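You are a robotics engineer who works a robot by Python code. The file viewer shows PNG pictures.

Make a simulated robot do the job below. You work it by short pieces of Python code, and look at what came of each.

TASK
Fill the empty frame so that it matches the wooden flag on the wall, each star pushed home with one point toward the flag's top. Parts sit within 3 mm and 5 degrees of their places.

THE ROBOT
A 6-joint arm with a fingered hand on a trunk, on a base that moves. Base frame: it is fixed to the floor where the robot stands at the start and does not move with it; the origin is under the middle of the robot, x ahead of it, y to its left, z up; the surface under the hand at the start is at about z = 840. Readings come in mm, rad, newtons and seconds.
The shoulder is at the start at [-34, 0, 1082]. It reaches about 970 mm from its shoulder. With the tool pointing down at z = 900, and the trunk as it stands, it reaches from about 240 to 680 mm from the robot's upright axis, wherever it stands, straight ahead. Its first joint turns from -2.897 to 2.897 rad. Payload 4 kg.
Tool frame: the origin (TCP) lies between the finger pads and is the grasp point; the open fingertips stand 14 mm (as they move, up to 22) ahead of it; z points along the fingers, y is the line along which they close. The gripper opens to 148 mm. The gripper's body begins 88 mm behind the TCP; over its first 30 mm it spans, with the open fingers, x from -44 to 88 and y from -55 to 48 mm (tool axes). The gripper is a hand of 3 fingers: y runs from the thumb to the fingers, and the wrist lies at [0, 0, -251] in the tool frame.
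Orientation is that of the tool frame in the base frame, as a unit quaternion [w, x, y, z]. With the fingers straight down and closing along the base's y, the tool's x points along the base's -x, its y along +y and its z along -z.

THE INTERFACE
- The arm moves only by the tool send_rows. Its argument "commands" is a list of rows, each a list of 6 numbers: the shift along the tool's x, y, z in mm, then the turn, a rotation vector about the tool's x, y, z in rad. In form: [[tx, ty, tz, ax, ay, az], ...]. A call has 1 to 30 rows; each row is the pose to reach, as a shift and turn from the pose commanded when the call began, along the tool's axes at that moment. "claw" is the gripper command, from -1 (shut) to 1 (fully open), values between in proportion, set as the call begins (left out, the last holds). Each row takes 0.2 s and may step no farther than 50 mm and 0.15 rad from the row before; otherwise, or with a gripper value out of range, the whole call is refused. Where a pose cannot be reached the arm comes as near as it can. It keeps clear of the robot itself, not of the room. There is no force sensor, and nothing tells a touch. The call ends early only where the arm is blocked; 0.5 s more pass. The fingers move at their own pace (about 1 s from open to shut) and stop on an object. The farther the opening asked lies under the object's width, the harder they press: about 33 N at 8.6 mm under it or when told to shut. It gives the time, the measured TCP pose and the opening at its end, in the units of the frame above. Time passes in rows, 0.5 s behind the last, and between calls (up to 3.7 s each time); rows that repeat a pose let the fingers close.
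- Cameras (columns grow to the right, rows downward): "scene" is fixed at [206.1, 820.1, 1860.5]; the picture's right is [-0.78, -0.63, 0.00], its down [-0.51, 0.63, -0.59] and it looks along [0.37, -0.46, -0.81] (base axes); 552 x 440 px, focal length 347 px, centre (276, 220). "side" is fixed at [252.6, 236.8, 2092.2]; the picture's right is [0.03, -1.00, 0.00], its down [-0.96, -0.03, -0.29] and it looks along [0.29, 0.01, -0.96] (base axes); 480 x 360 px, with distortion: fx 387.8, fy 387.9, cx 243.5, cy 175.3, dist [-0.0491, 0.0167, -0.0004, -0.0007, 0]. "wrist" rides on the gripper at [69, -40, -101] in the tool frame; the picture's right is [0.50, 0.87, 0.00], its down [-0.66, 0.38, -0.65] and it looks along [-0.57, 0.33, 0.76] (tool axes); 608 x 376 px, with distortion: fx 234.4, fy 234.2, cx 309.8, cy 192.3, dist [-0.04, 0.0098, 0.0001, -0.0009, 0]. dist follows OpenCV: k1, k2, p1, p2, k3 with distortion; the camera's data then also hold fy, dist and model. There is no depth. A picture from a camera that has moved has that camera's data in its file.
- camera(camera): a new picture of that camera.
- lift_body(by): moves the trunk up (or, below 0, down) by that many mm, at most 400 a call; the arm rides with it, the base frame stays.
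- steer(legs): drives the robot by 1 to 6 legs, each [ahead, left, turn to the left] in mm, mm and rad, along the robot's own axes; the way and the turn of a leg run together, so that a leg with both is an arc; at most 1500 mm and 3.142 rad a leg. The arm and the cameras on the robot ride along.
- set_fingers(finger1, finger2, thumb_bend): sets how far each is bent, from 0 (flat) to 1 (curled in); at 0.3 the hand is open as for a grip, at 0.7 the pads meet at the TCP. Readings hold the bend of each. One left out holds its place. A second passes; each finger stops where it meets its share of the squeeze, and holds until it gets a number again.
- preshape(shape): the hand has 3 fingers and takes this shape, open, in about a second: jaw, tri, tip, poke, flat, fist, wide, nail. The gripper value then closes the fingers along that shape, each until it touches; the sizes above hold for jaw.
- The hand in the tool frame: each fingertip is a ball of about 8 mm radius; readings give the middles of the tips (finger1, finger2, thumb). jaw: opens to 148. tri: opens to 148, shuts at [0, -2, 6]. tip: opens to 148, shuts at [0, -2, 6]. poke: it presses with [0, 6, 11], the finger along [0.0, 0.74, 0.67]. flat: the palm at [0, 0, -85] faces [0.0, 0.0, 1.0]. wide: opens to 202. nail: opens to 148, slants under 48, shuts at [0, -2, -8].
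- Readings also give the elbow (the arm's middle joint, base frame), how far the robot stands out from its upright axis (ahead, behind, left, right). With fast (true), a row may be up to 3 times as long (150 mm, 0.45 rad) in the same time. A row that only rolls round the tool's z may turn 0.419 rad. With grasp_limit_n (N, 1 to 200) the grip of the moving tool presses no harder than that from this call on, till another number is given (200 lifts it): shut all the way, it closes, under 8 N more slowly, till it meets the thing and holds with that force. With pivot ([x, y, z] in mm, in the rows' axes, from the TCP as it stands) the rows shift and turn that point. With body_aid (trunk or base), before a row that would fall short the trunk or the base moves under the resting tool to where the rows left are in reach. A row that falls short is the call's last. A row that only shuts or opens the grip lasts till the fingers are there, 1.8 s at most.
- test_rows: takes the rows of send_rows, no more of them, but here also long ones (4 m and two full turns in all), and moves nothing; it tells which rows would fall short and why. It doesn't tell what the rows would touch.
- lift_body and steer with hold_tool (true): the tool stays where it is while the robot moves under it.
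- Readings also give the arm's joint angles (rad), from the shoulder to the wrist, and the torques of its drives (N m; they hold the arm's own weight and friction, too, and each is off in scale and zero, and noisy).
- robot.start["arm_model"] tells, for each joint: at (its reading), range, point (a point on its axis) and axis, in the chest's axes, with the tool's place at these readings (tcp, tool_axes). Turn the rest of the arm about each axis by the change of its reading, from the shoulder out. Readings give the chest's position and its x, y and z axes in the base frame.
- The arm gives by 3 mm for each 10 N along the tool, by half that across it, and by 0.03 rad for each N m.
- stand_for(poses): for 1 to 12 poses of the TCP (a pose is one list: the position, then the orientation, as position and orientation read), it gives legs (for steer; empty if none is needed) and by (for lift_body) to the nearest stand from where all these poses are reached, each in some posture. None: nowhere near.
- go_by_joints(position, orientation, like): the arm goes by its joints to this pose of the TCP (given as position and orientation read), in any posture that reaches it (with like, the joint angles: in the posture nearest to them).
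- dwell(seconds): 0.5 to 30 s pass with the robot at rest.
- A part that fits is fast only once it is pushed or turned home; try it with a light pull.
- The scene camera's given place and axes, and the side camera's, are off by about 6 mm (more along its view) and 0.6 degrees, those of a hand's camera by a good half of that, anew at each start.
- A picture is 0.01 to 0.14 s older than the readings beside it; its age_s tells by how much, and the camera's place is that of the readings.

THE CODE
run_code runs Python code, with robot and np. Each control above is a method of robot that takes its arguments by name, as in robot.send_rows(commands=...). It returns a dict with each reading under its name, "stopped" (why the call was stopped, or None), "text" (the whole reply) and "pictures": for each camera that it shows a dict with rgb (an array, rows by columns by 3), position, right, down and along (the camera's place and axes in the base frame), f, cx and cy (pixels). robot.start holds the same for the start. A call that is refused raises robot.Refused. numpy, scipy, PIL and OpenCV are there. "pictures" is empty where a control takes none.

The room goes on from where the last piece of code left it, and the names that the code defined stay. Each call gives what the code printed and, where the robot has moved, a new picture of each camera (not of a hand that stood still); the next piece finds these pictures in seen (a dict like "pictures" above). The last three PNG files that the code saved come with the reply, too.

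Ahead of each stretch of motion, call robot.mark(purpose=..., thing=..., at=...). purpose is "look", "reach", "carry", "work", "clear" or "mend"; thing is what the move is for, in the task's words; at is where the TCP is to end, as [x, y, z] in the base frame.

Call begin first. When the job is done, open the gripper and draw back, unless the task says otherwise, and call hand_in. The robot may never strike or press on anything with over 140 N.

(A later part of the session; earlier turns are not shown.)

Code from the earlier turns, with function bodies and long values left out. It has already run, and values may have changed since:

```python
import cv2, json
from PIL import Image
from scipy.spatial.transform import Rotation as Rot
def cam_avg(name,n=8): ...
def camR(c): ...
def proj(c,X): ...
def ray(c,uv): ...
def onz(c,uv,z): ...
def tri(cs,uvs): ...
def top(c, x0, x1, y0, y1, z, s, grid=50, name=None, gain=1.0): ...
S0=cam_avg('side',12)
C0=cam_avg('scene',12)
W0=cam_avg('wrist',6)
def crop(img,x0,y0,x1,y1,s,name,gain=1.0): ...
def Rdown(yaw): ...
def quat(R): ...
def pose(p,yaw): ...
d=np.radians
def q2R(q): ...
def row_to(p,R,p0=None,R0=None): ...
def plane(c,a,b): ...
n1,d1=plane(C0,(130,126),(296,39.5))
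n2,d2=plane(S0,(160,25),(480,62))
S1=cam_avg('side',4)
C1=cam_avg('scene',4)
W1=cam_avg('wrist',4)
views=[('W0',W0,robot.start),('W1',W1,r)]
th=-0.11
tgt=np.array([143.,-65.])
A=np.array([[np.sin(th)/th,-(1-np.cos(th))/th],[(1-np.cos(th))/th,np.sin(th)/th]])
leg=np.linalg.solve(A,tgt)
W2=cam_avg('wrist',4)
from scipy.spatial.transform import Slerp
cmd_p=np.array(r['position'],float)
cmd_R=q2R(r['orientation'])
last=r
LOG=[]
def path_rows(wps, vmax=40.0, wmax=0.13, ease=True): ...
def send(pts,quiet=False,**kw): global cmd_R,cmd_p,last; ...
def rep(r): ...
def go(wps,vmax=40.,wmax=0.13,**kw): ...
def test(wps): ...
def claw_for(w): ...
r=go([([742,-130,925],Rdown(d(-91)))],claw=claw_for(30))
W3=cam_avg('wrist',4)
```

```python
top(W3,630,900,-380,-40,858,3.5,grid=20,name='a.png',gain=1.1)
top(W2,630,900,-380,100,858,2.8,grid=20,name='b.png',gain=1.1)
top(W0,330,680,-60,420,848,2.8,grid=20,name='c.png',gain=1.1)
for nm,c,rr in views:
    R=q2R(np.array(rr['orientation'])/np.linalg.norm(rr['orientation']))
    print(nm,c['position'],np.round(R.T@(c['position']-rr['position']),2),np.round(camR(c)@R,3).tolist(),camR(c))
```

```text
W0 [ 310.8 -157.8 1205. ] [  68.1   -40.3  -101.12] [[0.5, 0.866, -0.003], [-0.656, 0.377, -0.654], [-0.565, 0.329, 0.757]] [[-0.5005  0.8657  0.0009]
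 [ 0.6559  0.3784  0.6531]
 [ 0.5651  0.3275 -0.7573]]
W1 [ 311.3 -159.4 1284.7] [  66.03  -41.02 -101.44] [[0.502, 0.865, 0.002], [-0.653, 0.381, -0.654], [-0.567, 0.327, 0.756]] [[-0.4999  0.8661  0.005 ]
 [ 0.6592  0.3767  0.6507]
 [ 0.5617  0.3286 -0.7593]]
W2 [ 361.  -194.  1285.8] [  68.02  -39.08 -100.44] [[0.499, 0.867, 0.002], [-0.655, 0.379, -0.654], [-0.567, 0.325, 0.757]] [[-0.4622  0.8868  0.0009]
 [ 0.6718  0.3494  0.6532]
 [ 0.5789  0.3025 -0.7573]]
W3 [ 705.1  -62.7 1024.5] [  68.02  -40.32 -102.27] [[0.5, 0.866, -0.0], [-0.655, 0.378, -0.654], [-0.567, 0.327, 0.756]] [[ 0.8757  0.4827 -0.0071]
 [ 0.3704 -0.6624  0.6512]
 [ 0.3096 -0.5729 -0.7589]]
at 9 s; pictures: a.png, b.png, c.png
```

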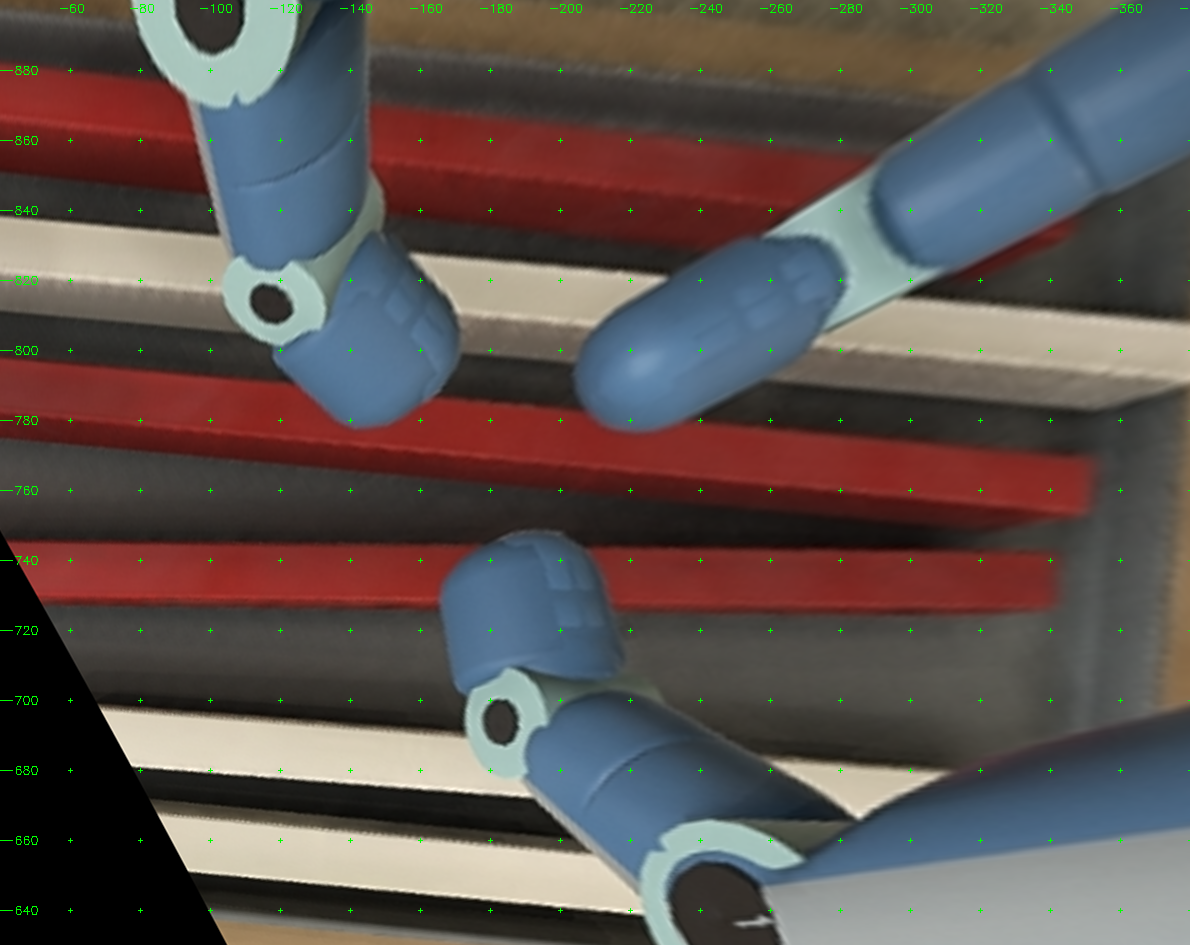

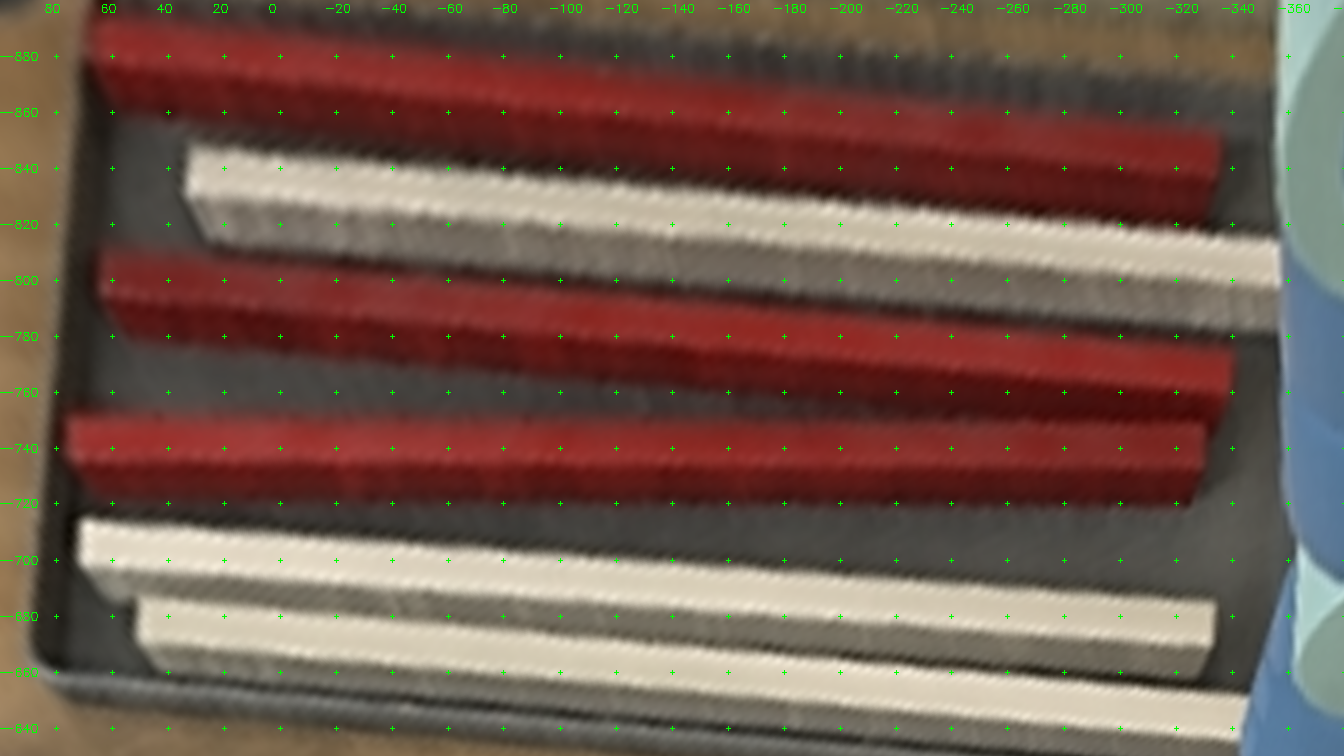

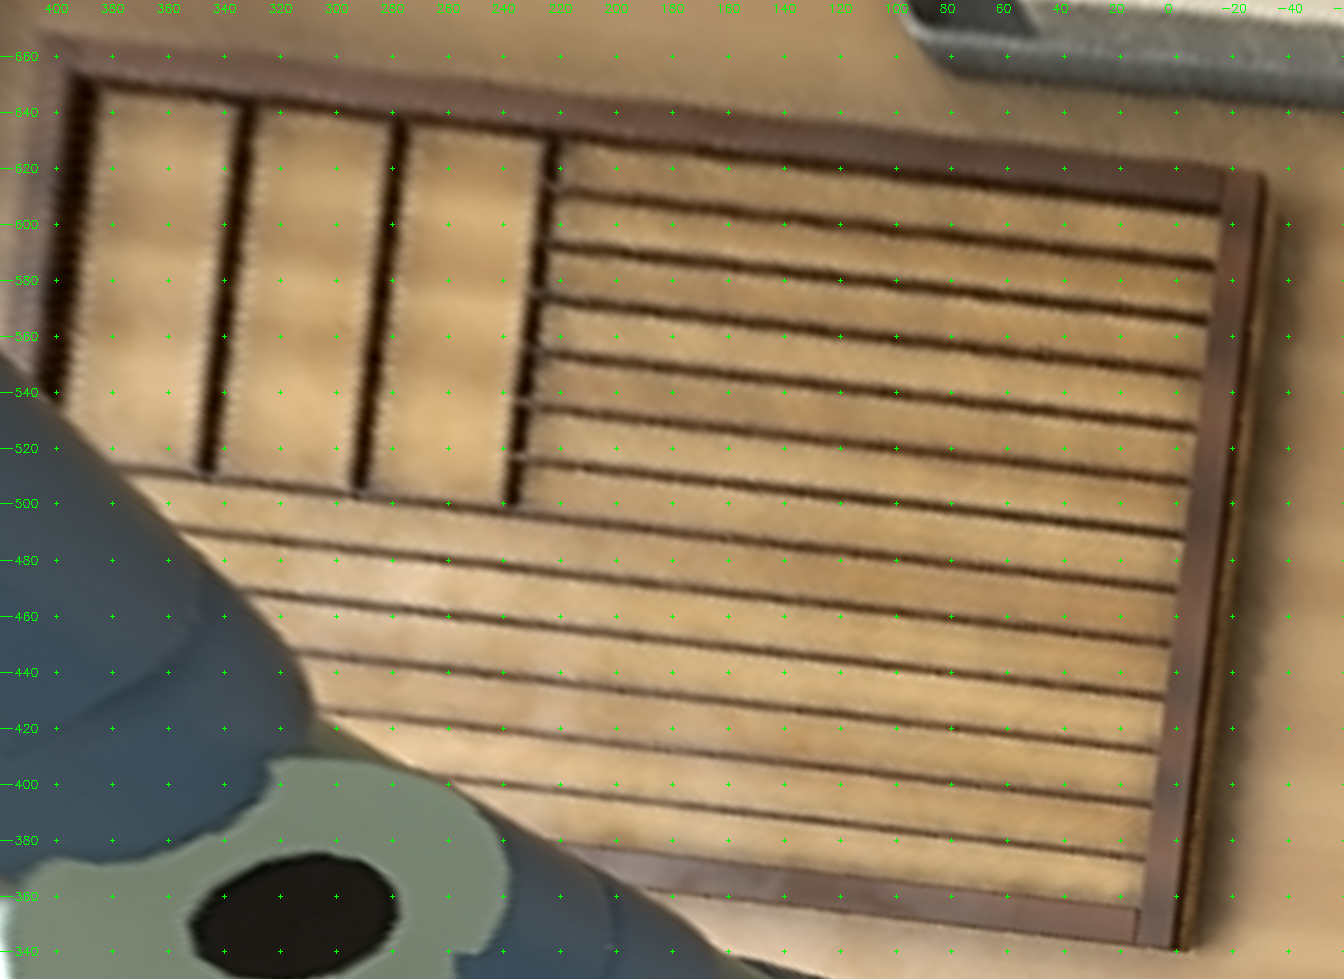

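```python
from scipy.optimize import least_squares
from scipy.ndimage import map_coordinates, gaussian_filter1d
def orth(M):
    U,_,Vt=np.linalg.svd(M); return U@Vt
def adj(c,e):
    # e: 3 shifts (mm) and 3 turns (mrad) in camera axes
    R=orth(camR(c)); o=dict(c); o['position']=np.array(c['position'],float)+R.T@np.array(e[:3])
    R2=Rot.from_rotvec(np.array(e[3:])/1000).as_matrix().T@R
    o['right'],o['down'],o['along']=R2; return o
def undist(c,uv):
    K=np.array([[c['f'],0,c['cx']],[0,c.get('fy',c['f']),c['cy']],[0,0,1]])
    dd=c.get('dist'); dd=np.zeros(5) if dd is None else np.array(dd,float)
    return cv2.undistortPointsIter(np.asarray(uv,float).reshape(-1,1,2),K,dd,None,None,(3,50,1e-10)).reshape(-1,2)
def handmask(c,dil=5):
    im=np.asarray(c['rgb'],float); r,g,b=im[...,0],im[...,1],im[...,2]
    m=((b>r+12)&(g>r+6)&(g>0.66*b))|((g>r+10)&(b>r))
    m=cv2.morphologyEx(m.astype(np.uint8),cv2.MORPH_OPEN,np.ones((3,3),np.uint8))
    m=cv2.morphologyEx(m,cv2.MORPH_CLOSE,np.ones((9,9),np.uint8))
    if im.shape[1]==608:
        cv2.fillPoly(m,[np.array([[75,376],[75,205],[85,160],[165,150],[200,330],[205,376]]),np.array([[430,376],[432,300],[445,160],[530,150],[552,205],[545,376]])],1)
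    return cv2.dilate(m,np.ones((2*dil+1,2*dil+1),np.uint8))>0
def chan(c,kind):
    key='_'+kind
    if key not in c:
        im=np.asarray(c['rgb'],float); r,g,b=im[...,0],im[...,1],im[...,2]
        c[key]={'lum':(r+g+b)/3,'red':r-(g+b)/2,'r':r,'g':g,'b':b,'blue':b-r}[kind]
    return c[key]
def detect(c,A,B,inside,kind,sign,w=3.0,step=4.,mode='edge',thr=3.,mask=None,src=None):
    # edge A-B; 'inside' = 3D offset toward the side where channel is higher (sign=+1) or lower (-1)
    src=c if src is None else src
    A=np.array(A,float);B=np.array(B,float)
    t=np.linspace(0,1,400); X=A+(B-A)*t[:,None]
    q=(X-c['position'])@camR(c).T; ok=(q[:,2]>20)&(np.hypot(q[:,0],q[:,1])<1.7*q[:,2])
    X=X[ok]
    if len(X)<3: return np.zeros((0,2))
    uv=proj(c,X); s=np.r_[0,np.cumsum(np.linalg.norm(np.diff(uv,axis=0),axis=1))]
    n=int(max(2,s[-1]/step+1)); idx=np.unique(np.searchsorted(s,np.linspace(0,s[-1],n)).clip(0,len(X)-1))
    X=X[idx]; uv=uv[idx]; u=(B-A)/np.linalg.norm(B-A)
    T=proj(c,X+u*.1)-uv; T/=np.linalg.norm(T,axis=1,keepdims=True); N=np.c_[-T[:,1],T[:,0]]
    sg=np.sign(np.sum((proj(c,X+np.array(inside)*.1)-uv)*N,1)); N*=sg[:,None]
    I=chan(src,kind); H,Wd=I.shape
    ok=(uv[:,0]>w+3)&(uv[:,0]<Wd-w-4)&(uv[:,1]>w+4)&(uv[:,1]<H-w-4)
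    uv,N,T=uv[ok],N[ok],T[ok]
    if mask is not None and len(uv):
        ok=~mask[uv[:,1].round().astype(int),uv[:,0].round().astype(int)]; uv,N,T=uv[ok],N[ok],T[ok]
    if not len(uv): return np.zeros((0,2))
    ss=np.arange(-w-2,w+2.01,.25); pr=0
    for a in (-1.5,-.5,.5,1.5):
        Pp=uv[:,None]+N[:,None]*ss[None,:,None]+a*T[:,None]
        pr=pr+map_coordinates(I,[Pp[...,1],Pp[...,0]],order=1,mode='nearest')/4
    g=sign*gaussian_filter1d(pr,2.5,axis=1,order=1)*4 if mode=='edge' else gaussian_filter1d(pr,3.5,axis=1,order=2)*16*sign
    lo,hi=8,len(ss)-8; k=g[:,lo:hi].argmax(1)+lo; i=np.arange(len(k))
    a,b,cc=g[i,k-1],g[i,k],g[i,k+1]; ok=(k>lo)&(k<hi-1)&(b>thr)
    off=ss[k]+.25*.5*(a-cc)/np.minimum(a-2*b+cc,-1e-9)
    return (uv+N*off[:,None])[ok]
def lres(c,A,B,nuv):
    R=camR(c); a=R@(np.array(A)-c['position']); b=R@(np.array(B)-c['position']); l=np.cross(a,b)
    return c['f']*(nuv@l[:2]+l[2])/np.hypot(l[0],l[1])
def box_edges(T,L,w,h,col,cam,ends=True,sides=True,nm=''):
    # T=(centre of top face, R with x along length, z up); returns dict name->(A,B,inside,kind,sign)
    p,R=T; f=lambda x,y,z:p+R@np.array([x,y,z]); E={}
    cl=R.T@(cam-p); m=L/2-4
    k1={'r':'red','w':'lum','b':'blue'}[col]; k2={'r':'r','w':'lum','b':'b'}[col]
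    for s in (1,-1):
        vis=s*cl[1]-w/2; slope=vis/cl[2]
        if slope<=0.0: E[nm+'t%d'%s]=(f(-m,s*w/2,0),f(m,s*w/2,0),-s*R[:,1],k1,1)
        elif slope>0.22:
            E[nm+'c%d'%s]=(f(-m,s*w/2,0),f(m,s*w/2,0),-s*R[:,1],k2,1)
            if sides: E[nm+'b%d'%s]=(f(-m,s*w/2,-h),f(m,s*w/2,-h),R[:,2],k1,1)
        if ends:
            sl=(s*cl[0]-L/2)/cl[2]
            if sl<=0: E[nm+'e%d'%s]=(f(s*L/2,-w/2+3,0),f(s*L/2,w/2-3,0),-s*R[:,0],k1,1)
    return E
def Rz(a): return Rot.from_euler('z',a).as_matrix()
def fit(par,free,prior,model,cams,masks,ws=(4,2.5,1.5),verbose=True,sig=None,step=5.):
    par=dict(par)
    for w in ws:
        obs={}
        for v in cams:
            c,E=model(par,v)
            for k,e in E.items():
                uv=detect(c,e[0],e[1],e[2],e[3],e[4],w=w*(1 if cams[v]['rgb'].shape[1]==608 else .6),step=step,mode=e[5] if len(e)>5 else 'edge',mask=masks.get(v),src=cams[v])
                if len(uv): obs.setdefault(v,{})[k]=undist(c,uv)
        def res(x,detail=False):
            p=dict(par); p.update(zip(free,x)); out=[]; D={}
            for v in obs:
                c,E=model(p,v,keep=obs[v]) if model.__code__.co_argcount>2 else model(p,v)
                for k,n in obs[v].items():
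                    rr=lres(c,E[k][0],E[k][1],n) if k in E else np.zeros(len(n))
                    D[v,k]=rr; out.append(rr/0.3*min(1,np.sqrt(8/len(n)))*(1 if sig is None else sig.get(v,1)))
            if detail: return D
            o=np.concatenate(out); o=np.sign(o)*np.sqrt(2*np.log1p(o*o/2)) 
            return np.r_[o,[(p[k]-m)/s for k,(m,s) in prior.items() if k in free]]
        so=least_squares(res,[par[k] for k in free],diff_step=None,x_scale='jac',max_nfev=25)
        par.update(zip(free,so.x))
    D=res(so.x,True); sd=dict(zip(free,np.sqrt(np.diag(np.linalg.pinv(so.jac.T@so.jac)))))
    if verbose:
        for v in obs:
            a=np.concatenate([D[k] for k in D if k[0]==v]); print(v,len(a),'mad px %.2f'%(1.48*np.median(abs(a))),end='; ')
        print()
    return par,sd,D
def overlay(c,E,name,box=None,s=2,gain=1.2):
    H,Wd=c['rgb'].shape[:2]; x0,y0,x1,y1=box or (0,0,Wd,H)
    im=cv2.resize(np.asarray(c['rgb'],np.float32)[y0:y1,x0:x1],None,fx=s,fy=s,interpolation=cv2.INTER_CUBIC)
    im=np.ascontiguousarray(np.clip(im*gain,0,255).astype(np.uint8))
    for k,e in E.items():
        A,B=np.array(e[0],float),np.array(e[1],float); X=A+(B-A)*np.linspace(0,1,int(max(4,np.linalg.norm(B-A)/4)))[:,None]
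        q=(X-c['position'])@camR(c).T; X=X[(q[:,2]>10)&(np.hypot(q[:,0],q[:,1])<1.7*q[:,2])]
        if len(X):
            for u,v in (proj(c,X)-[x0,y0]+.5)*s-.5: cv2.circle(im,(int(round(u*16)),int(round(v*16))),12,(0,255,0) if len(e)<6 else (0,255,255),-1,cv2.LINE_AA,4)
    Image.fromarray(im).save(name)
# frame coordinates: origin inner top-left corner on the floor, u to the right, v down (toward the robot)
def Fr(p):
    a=p['fa']/1000; o=np.array([p['fx'],p['fy'],p['fz']]); U=np.array([np.sin(a),-np.cos(a),0]); V=np.array([-np.cos(a),-np.sin(a),0])
    return o,U,V
def frame_edges(p,cam):
    o,U,V=Fr(p); Z=np.array([0,0,1.]); f=lambda u,v,z:o+U*u+V*v+Z*z; E={}
    Lf,pt,cw,hr,rw,rh=p['Lf'],p['pt'],p['cw'],p['hr'],p['rw'],p['rh']; H=13*pt
    for i in range(1,13): E['rib%d'%i]=(f(cw+6 if i<7 else 6,i*pt,hr/2),f(Lf-10,i*pt,hr/2),V,'lum',1,'line')
    for j in (1,2,3): E['div%d'%j]=(f(cw*j/3,6,hr/2),f(cw*j/3,7*pt-6,hr/2),U,'lum',1,'line')
    cu,cv=(cam-o)@U,(cam-o)@V; g=p['g']
    E['inT']=(f(6,g,0 if cv>g else rh),f(Lf-8,g,0 if cv>g else rh),V,'g',1)
    E['inB']=(f(6,H-g,0 if cv<H-g else rh),f(Lf-8,H-g,0 if cv<H-g else rh),-V,'g',1)
    E['inL']=(f(g,6,0 if cu>g else rh),f(g,H-6,0 if cu>g else rh),U,'g',1)
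    E['inR']=(f(Lf-g,6,0 if cu<Lf-g else rh),f(Lf-g,H-6,0 if cu<Lf-g else rh),-U,'g',1)
    if cv>g-rw: E['oT']=(f(0,g-rw,rh),f(Lf,g-rw,rh),-V,'g',1)
    if cu>g-rw: E['oL']=(f(g-rw,0,rh),f(g-rw,H,rh),-U,'g',1)
    if cv<H-g+rw: E['oB']=(f(0,H-g+rw,rh),f(Lf,H-g+rw,rh),V,'g',1)
    if cu<Lf-g+rw: E['oR']=(f(Lf-g+rw,0,rh),f(Lf-g+rw,H,rh),U,'g',1)
    return E
par=dict(fx=648,fy=384,fz=848,fa=-113,Lf=402,pt=19.3,cw=161,hr=3,rw=12,rh=5,g=0,sw=16,sh=17,zt=860,LL=399)
LS={'R1':(864,-133,-95.6),'W1':(822,-166,-95),'R2':(784,-137,-95.2),'R3':(739,-128,-90.5),'W2':(689,-130,-94.3),'W3':(658,-150,-95)}
for k,(x,y,a) in LS.items(): par.update({k+'x':x,k+'y':y,k+'a':a})
for cnm in ('he','si','sc'):
    for i in range(6): par[cnm+str(i)]=0.
def getcam(p,v,cams):
    c=cams[v]; n={608:'he',480:'si',552:'sc'}[c['rgb'].shape[1]]
    e=np.array([p[n+str(i)]+p.get(v+'_'+str(i),0) for i in range(6)]); return adj(c,e)
cams=dict(W0=W0,W1=W1,W2=W2,W3=W3)
masks={k:handmask(c) for k,c in cams.items()}
def model0(p,v):
    c=getcam(p,v,cams); E={}
    if v!='W3': E.update(frame_edges(p,c['position']))
    for k in LS:
        E.update(box_edges((np.array([p[k+'x'],p[k+'y'],p['zt']]),Rz(d(p[k+'a']))),p['LL'],p['sw'],p['sh'],k[0].lower(),c['position'],sides=(k in('R3','R2') or v=='W3'),nm=k))
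    return c,E
for v,n in (('W0','a.png'),('W2','b.png'),('W3','c.png')): overlay(*model0(par,v),n)
```

```text
at 9 s; pictures: a.png, b.png, c.png
```

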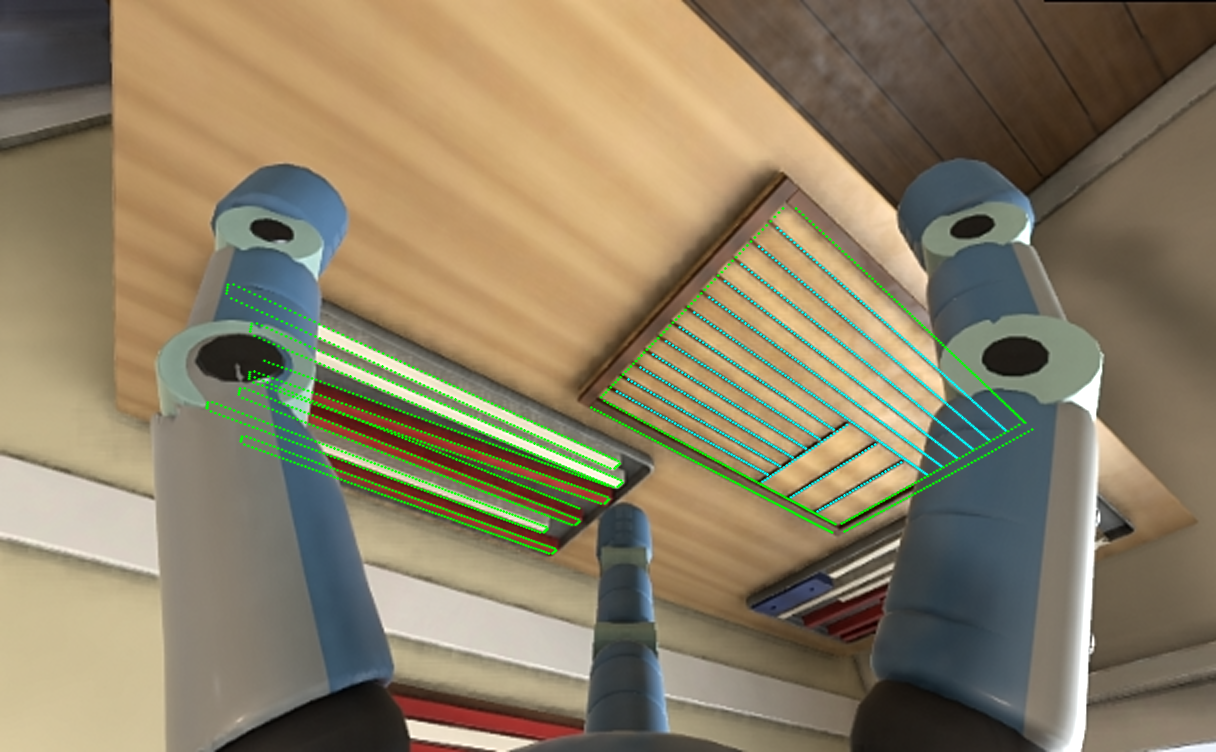

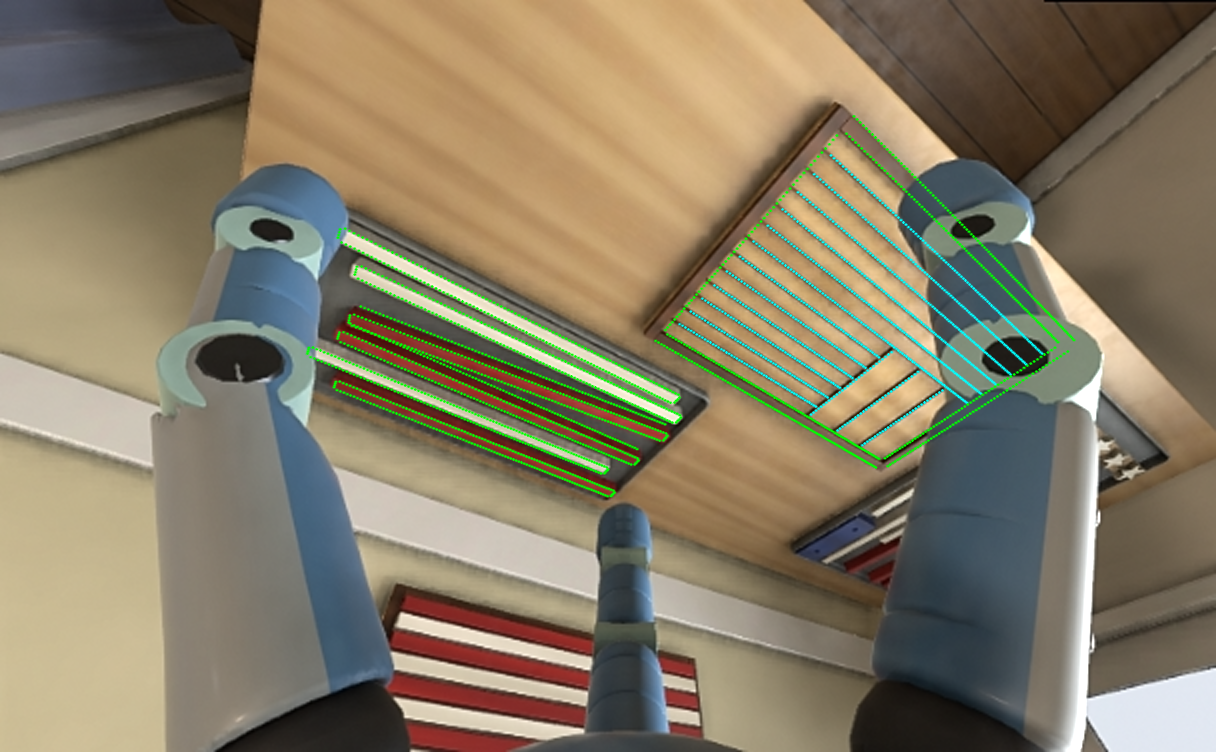

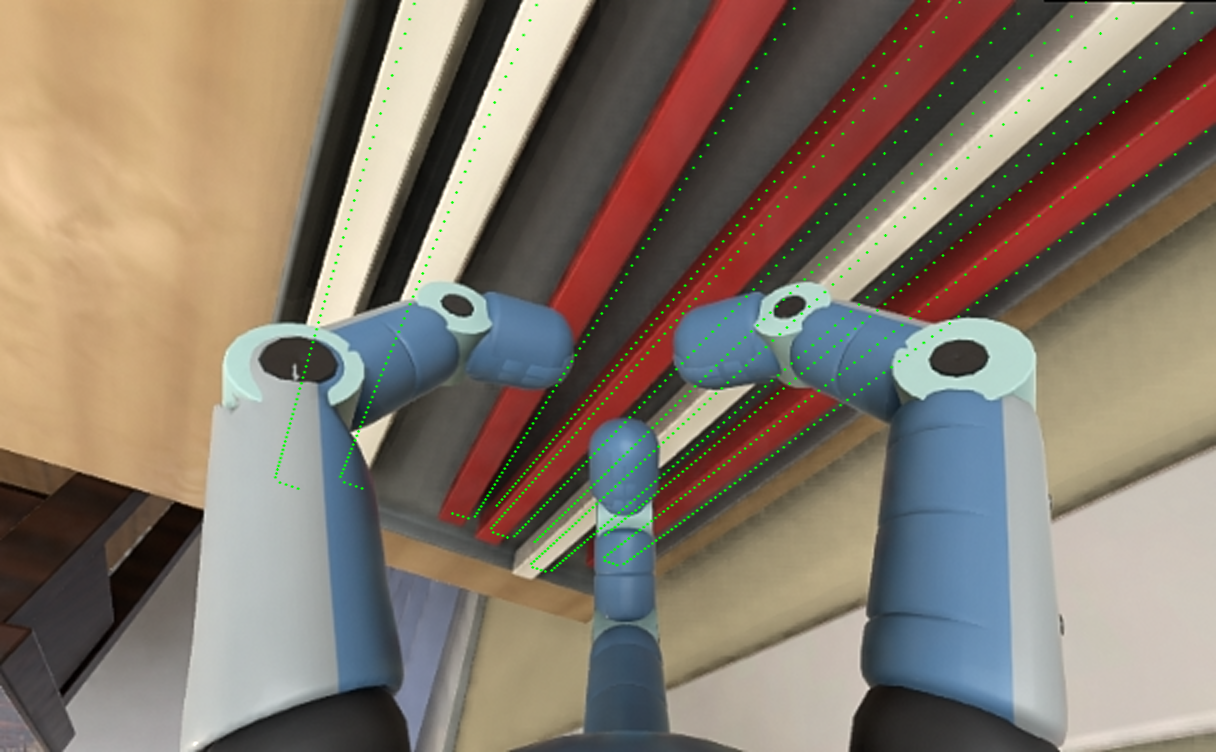

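```python
from scipy.spatial.transform import Rotation as Rot
Rct=orth(np.mean([camR(c)@q2R(np.array(rr['orientation'])) for nm,c,rr in views],0))  # rows: cam axes in tool frame
pct=np.array([69.,-40,-101]); print(Rct)
def toolpose(c):
    R=orth(camR(c)).T@Rct; return np.array(c['position'])-R@pct,R
def circ(c,u,v,r,a0,a1):
    I=chan(c,'blue'); 
    for it in range(3):
        pts=[]
        for a in np.radians(np.linspace(a0,a1,30)):
            ss=np.arange(r-5,r+5,.25); pr=map_coordinates(I,[v+ss*np.sin(a),u+ss*np.cos(a)],order=1)
            g=-gaussian_filter1d(pr,3,order=1); k=g[4:-4].argmax()+4; pts.append([u+ss[k]*np.cos(a),v+ss[k]*np.sin(a)])
        pts=np.array(pts); so=least_squares(lambda x:np.hypot(*(pts-x[:2]).T)-x[2],[u,v,r],loss='soft_l1',f_scale=.2); u,v,r=so.x
    return so.x,pts
p,R=toolpose(W3); print(p,last['position'])
for tip,(u,v,r_,a0,a1) in zip(last['fingertips'],[(356,173,19,110,250),(311,226,17,-170,-10),(267,173,19,-70,70)]):
    X=p+R@np.array(tip); print(proj(W3,X),8*234.4/((X-W3['position'])@W3['along']),circ(W3,u,v,r_,a0,a1)[0])
print(tri([W2,W3],[(173.5,160),(225.5,260.5)]))
par.update(zt=862)
for k in LS: par[k+'x']-=4; par[k+'y']-=1.5
for v,n in (('W2','b.png'),('W3','c.png')): overlay(*model0(par,v),n)
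```

```text
[[ 5.00264361e-01  8.65872660e-01  3.24645003e-04]
 [-6.54836486e-01  3.78581893e-01 -6.54113848e-01]
 [-5.66502203e-01  3.27017257e-01  7.56396039e-01]]
[ 742.91189531 -132.48218802  923.19498133] [743.2, -131.5, 921.9]
[349.77753648 173.21602809] 16.32915516987645 [357.54940805 172.96180401  21.84589983]
[309.81394496 221.31695319] 13.645719578370159 [311.42430786 226.12547769  17.78528994]
[269.74045763 173.09800791] 16.403387457087 [264.52470709 172.6967869   21.85583314]
(array([ 733.69516153, -325.93941897,  867.04334892]), [array([ 0.19, -0.19]), array([0.16, 0.44])])
at 9 s; pictures: b.png, c.png
```

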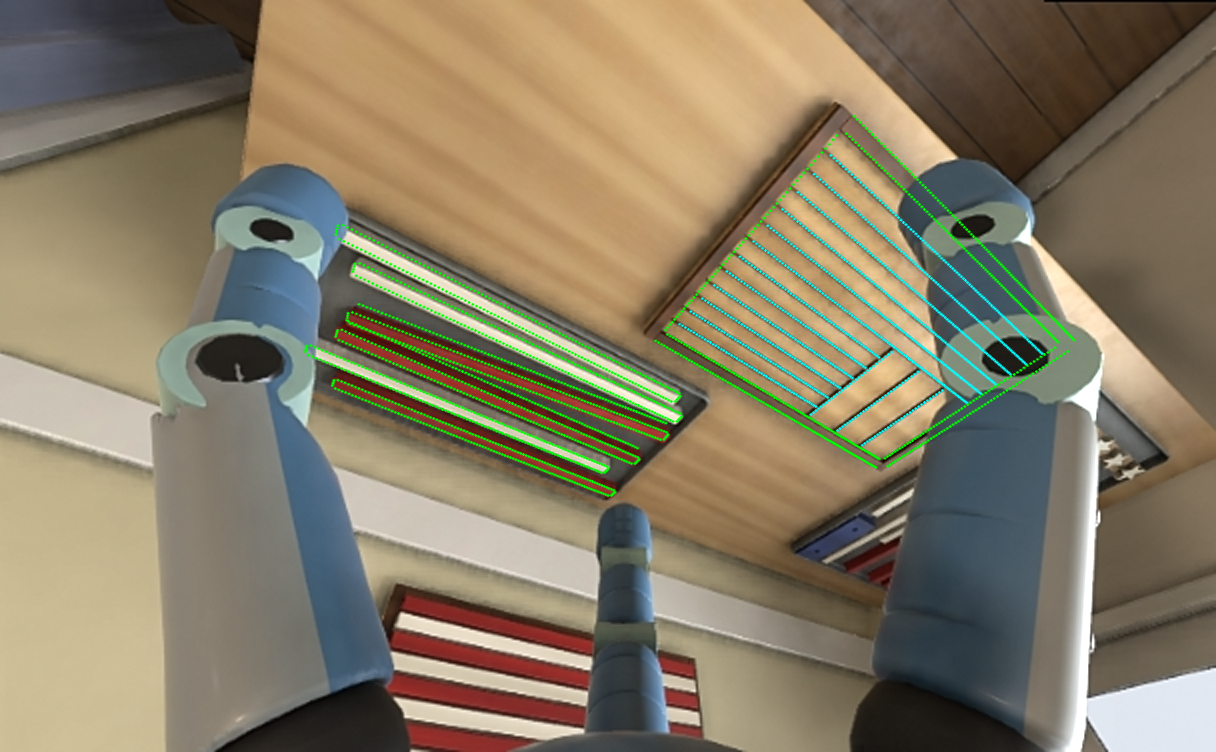

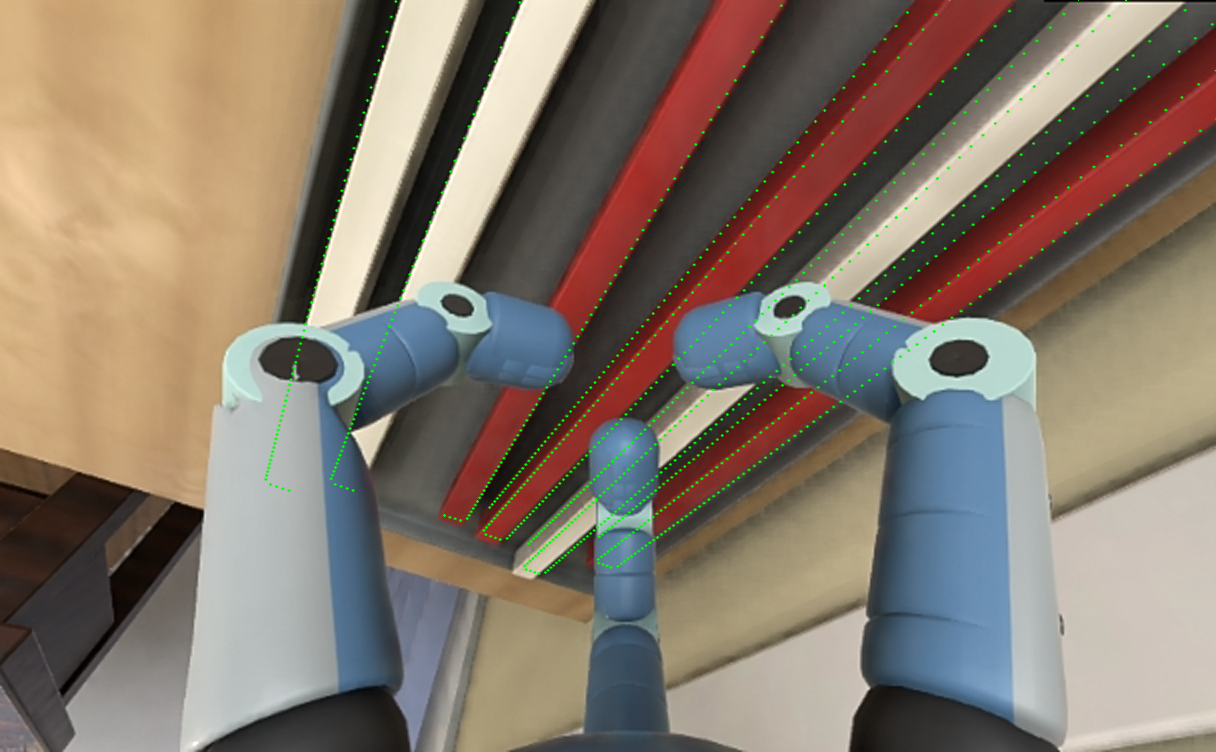

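```python
import time
par.update(zt=865.5,sh=18,fz=852,fx=645,fy=380)
for k,(x,y,a) in LS.items(): par.update({k+'x':x-5,k+'y':y-.5,k+'a':a})
par['W2x']+=1; par['W3x']+=2; par['R1x']-=1.5
free=['fx','fy','fz','fa','Lf','pt','cw','hr','rw','rh','g','sw','sh','zt','LL']+[k+s for k in LS for s in 'xya']+['he%d'%i for i in range(6)]
prior={'he%d'%i:(0,[2.5,2.5,4,5,5,5][i]) for i in range(6)}
prior.update(hr=(3,1.5),rh=(5,2),g=(0,1),rw=(12,2))
for v in cams:
    for i in range(6):
        k=v+'_%d'%i; par[k]=0.; free.append(k); prior[k]=(0,.4 if i<3 else 1.)
t0=time.time()
par1,sd,D=fit(par,free,prior,model0,cams,masks,ws=(3.5,2,1.5),step=8)
print(time.time()-t0)
def show(p,sd,keys=None): print(', '.join('%s %.2f(%.2f)'%(k,p[k],sd[k]) for k in (keys or sd)))
show(par1,sd)
for v,n in (('W0','a.png'),('W2','b.png'),('W3','c.png')): overlay(*model0(par1,v),n)
```

```text
W0 431 mad px 0.09; W1 458 mad px 0.08; W2 480 mad px 0.08; W3 392 mad px 0.16; 
35.85490345954895
fx 642.72(3.03), fy 377.72(2.42), fz 856.57(3.40), fa -115.34(4.18), Lf 404.80(1.70), pt 19.04(0.07), cw 163.41(0.85), hr 0.80(0.57), rw 14.11(0.23), rh 6.00(0.49), g 1.79(0.12), sw 15.92(0.09), sh 15.72(0.12), zt 865.90(3.19), LL 400.89(1.23), R1x 855.21(1.19), R1y -136.80(1.50), R1a -96.14(0.25), W1x 812.13(1.02), W1y -170.37(1.26), W1a -95.00(0.25), R2x 776.03(1.00), R2y -139.08(1.15), R2a -95.19(0.25), R3x 733.65(0.95), R3y -128.55(1.02), R3a -90.57(0.25), W2x 683.92(0.89), W2y -131.93(0.90), W2a -94.28(0.25), W3x 653.61(0.82), W3y -152.55(0.82), W3a -95.27(0.25), he0 -0.34(1.04), he1 -1.54(2.13), he2 -3.51(2.74), he3 -1.97(0.99), he4 2.54(2.81), he5 0.69(3.25), W0_0 -0.10(0.33), W0_1 0.10(0.32), W0_2 -0.50(0.30), W0_3 -1.31(0.69), W0_4 -1.03(0.71), W0_5 0.10(0.68), W1_0 0.29(0.33), W1_1 -0.04(0.33), W1_2 0.87(0.30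), W1_3 0.99(0.71), W1_4 1.05(0.70), W1_5 0.23(0.63), W2_0 -0.23(0.34), W2_1 -0.03(0.34), W2_2 -0.44(0.32), W2_3 0.25(0.72), W2_4 0.29(0.71), W2_5 0.78(0.63), W3_0 0.04(0.40), W3_1 -0.07(0.39), W3_2 0.03(0.39), W3_3 -0.01(0.93), W3_4 -0.21(0.94), W3_5 -1.08(0.86)
at 9 s; pictures: a.png, b.png, c.png
```

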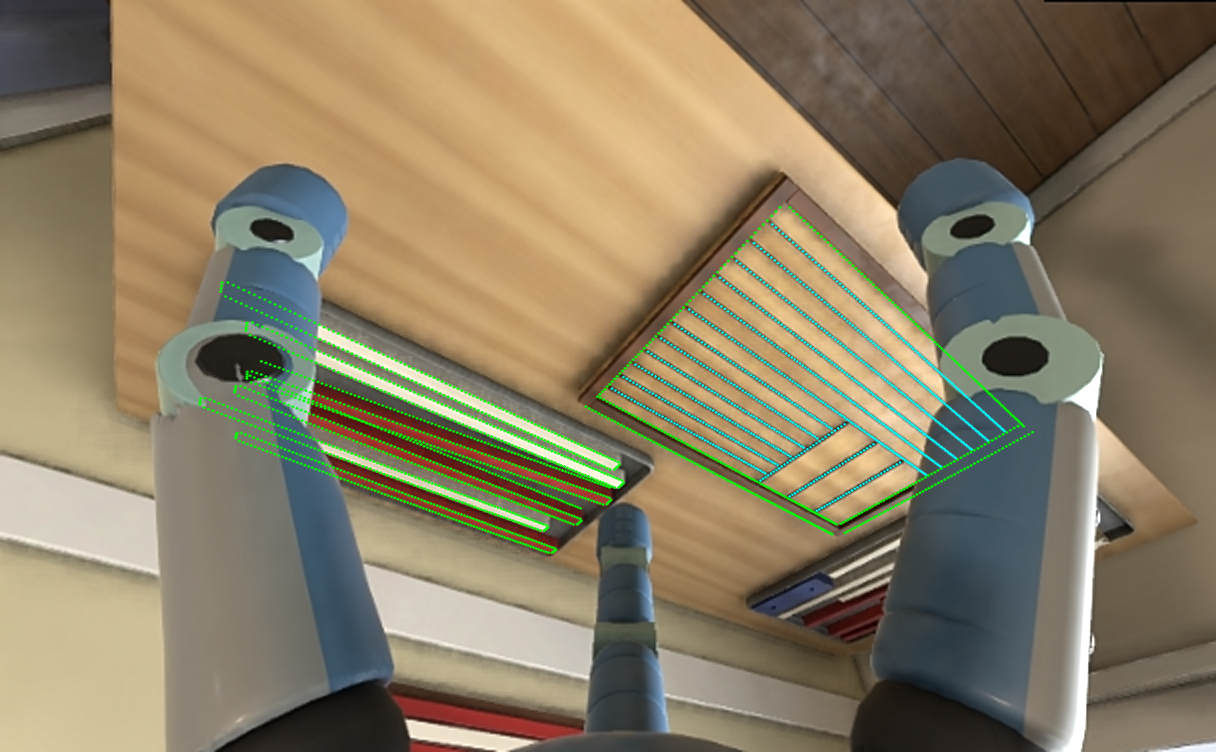

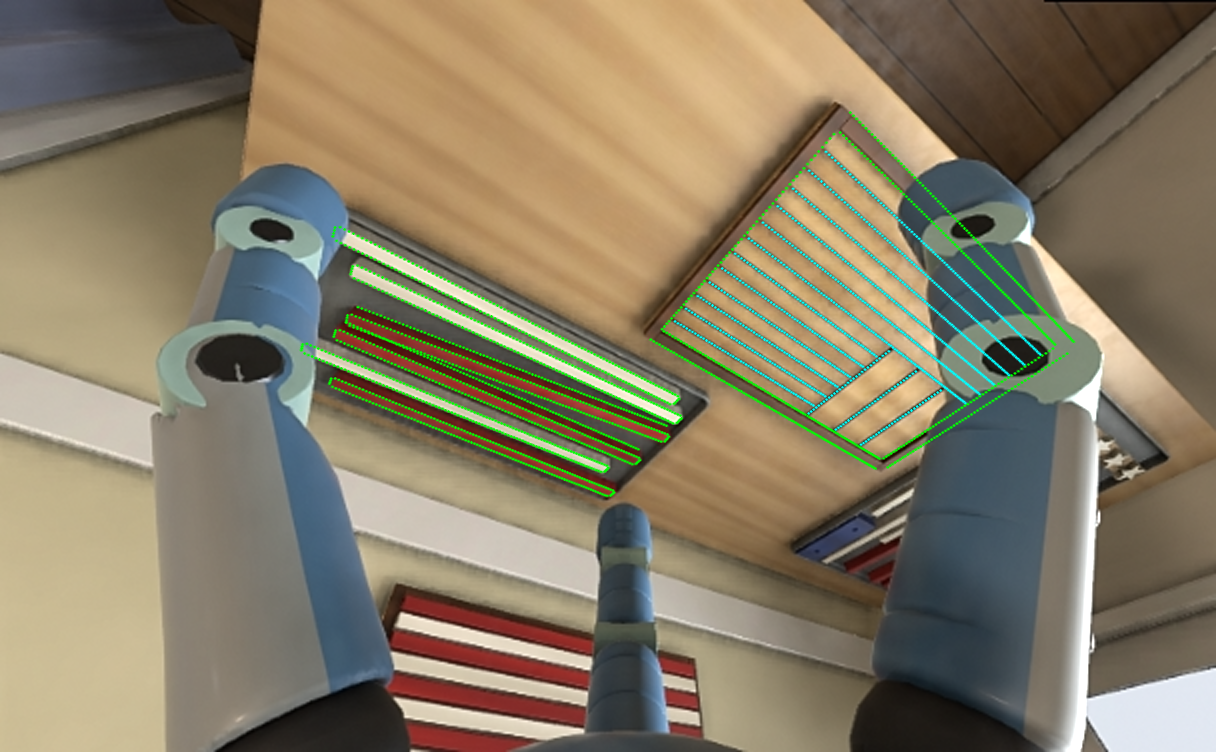

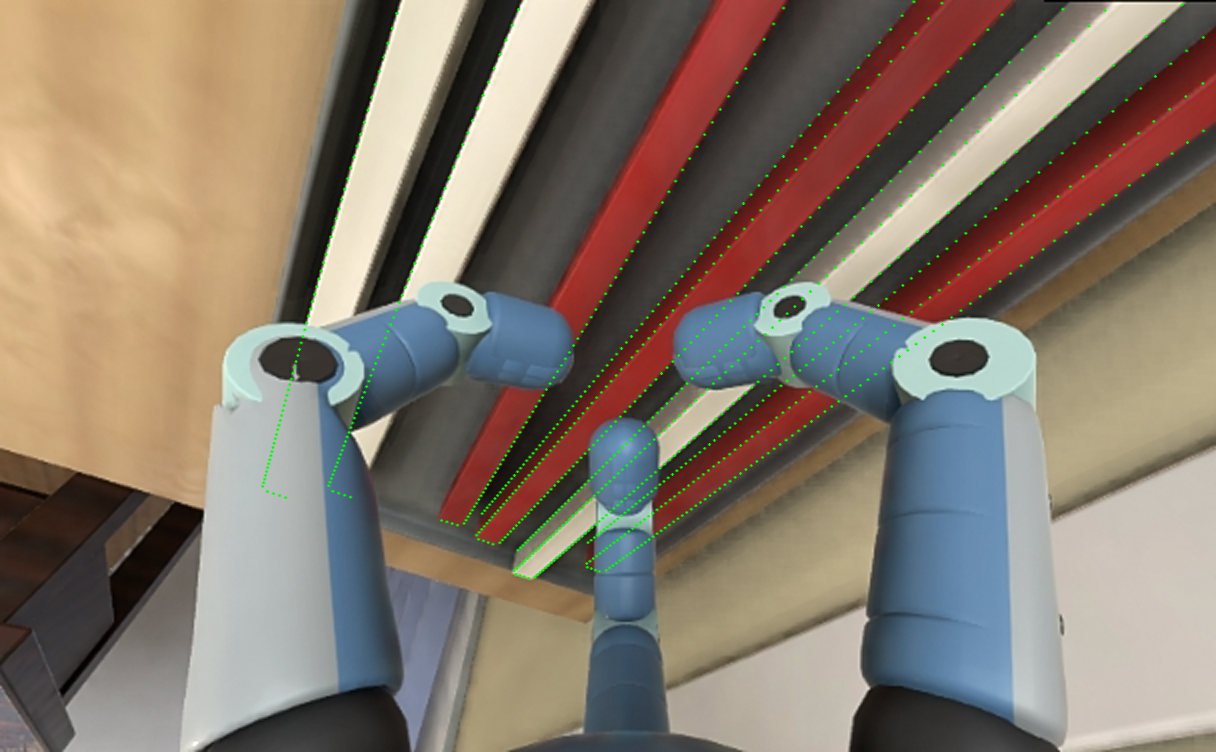

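```python
par=dict(par1)
def wcam(n=3):
    c=cam_avg('wrist',n); return c
def above(pc,yaw,z,yoff=-5.5,xoff=0.):
    R=Rdown(yaw); p=np.array([pc[0],pc[1],z])-R@np.array([xoff,yoff,0]); return p,R
p,R=above((par['R3x'],par['R3y']),d(par['R3a']),897)
print(p)
robot.mark(purpose='reach',thing='long red stripe',at=[float(p[0]),float(p[1]),872.])
r=robot.preshape(shape='jaw'); rep(r)
Rc=Rot.from_rotvec([0,-0.008,0.002]).as_matrix()@R
r=go([(p+[-1,2,2],Rc)],vmax=8,claw=claw_for(38))
W4=wcam(); views.append(('W4',W4,r)); print(toolpose(W4)[0])
crop(W4['rgb'],0,0,608,376,2,'a.png',1.2)
```

```text
[ 739.14942402 -128.60276691  897.        ]
t 10.1 pos [742.9, -131.7, 922.2] err [ 0.9 -1.7 -2.8] rot err(mrad, base) [-2.8  5.7  0.5] w 141.2 jaw [0.31, 0.31, 0.32] [[69.4, 39.9, 6.2], [-68.7, 39.5, 6.3], [0.0, -81.9, 5.9]] q [0.113, 1.147, 0.0, 0.716, 0.007, 1.213, -0.143] trunk [-315.0, 2.0]
t 11.5 pos [737.7, -128.6, 896.8] err [-0.4 -2.  -2.2] rot err(mrad, base) [-0.   2.3 -0.5] w 80.5 jaw [0.51, 0.51, 0.44] [[36.5, 20.8, 6.4], [-36.6, 20.9, 5.1], [0.1, -51.7, 6.8]] q [0.108, 1.148, 0.0, 0.789, 0.007, 1.126, -0.147] trunk [-315.0, 2.0]
[ 739.00740727 -129.3297459   897.00863625]
at 12 s; pictures: scene, wrist, side, a.png
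```

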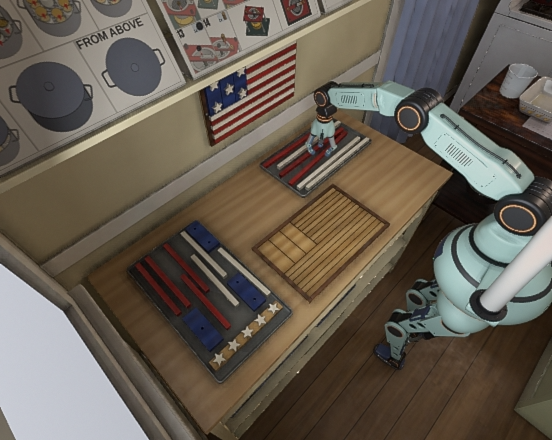

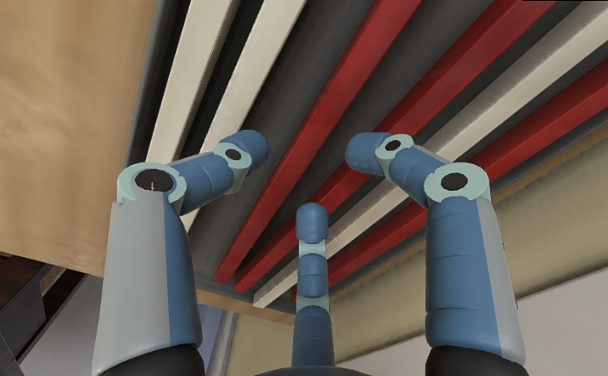

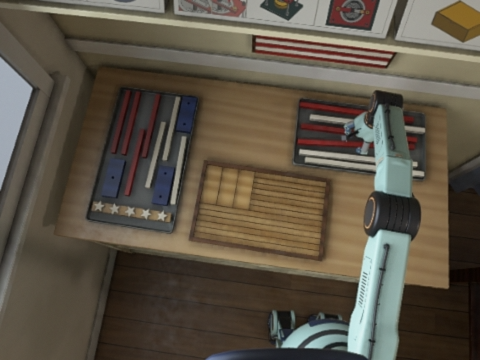

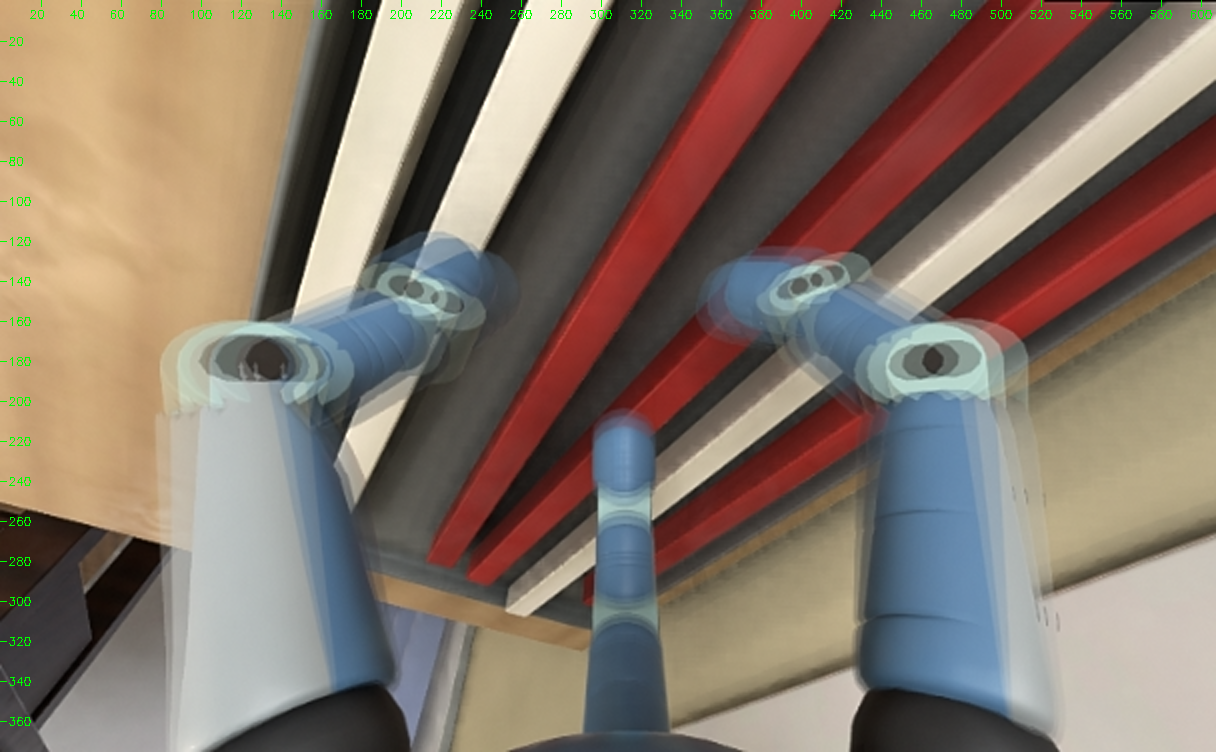

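```python
rr=robot.camera(camera='wrist'); print({k:v for k,v in rr.items() if k!='pictures'}); print({k:v for k,v in rr['pictures']['wrist'].items() if k!='rgb'})
W4=wcam(); views[-1]=('W4',W4,r); print(toolpose(W4)[0])
crop(W4['rgb'],0,0,608,376,2,'a.png',1.2)
crop(W4['rgb'],200,100,420,280,6,'b.png',1.4)
```

```text
{'stopped': None, 'text': 'taken', 'taken': ''}
{'position': array([698.8, -60. , 997.7]), 'right': array([0.8697, 0.4935, 0.006 ]), 'down': array([ 0.3687, -0.6576,  0.657 ]), 'along': array([ 0.3282, -0.5692, -0.7539]), 'f': 234.4, 'cx': 309.8, 'cy': 192.3, 'fy': 234.2, 'dist': array([-0.04  ,  0.0098,  0.0001, -0.0009,  0.    ]), 'model': 'radial', 'age_s': 0.03}
[ 739.00740727 -129.3297459   897.00863625]
at 12 s; pictures: a.png, b.png
```

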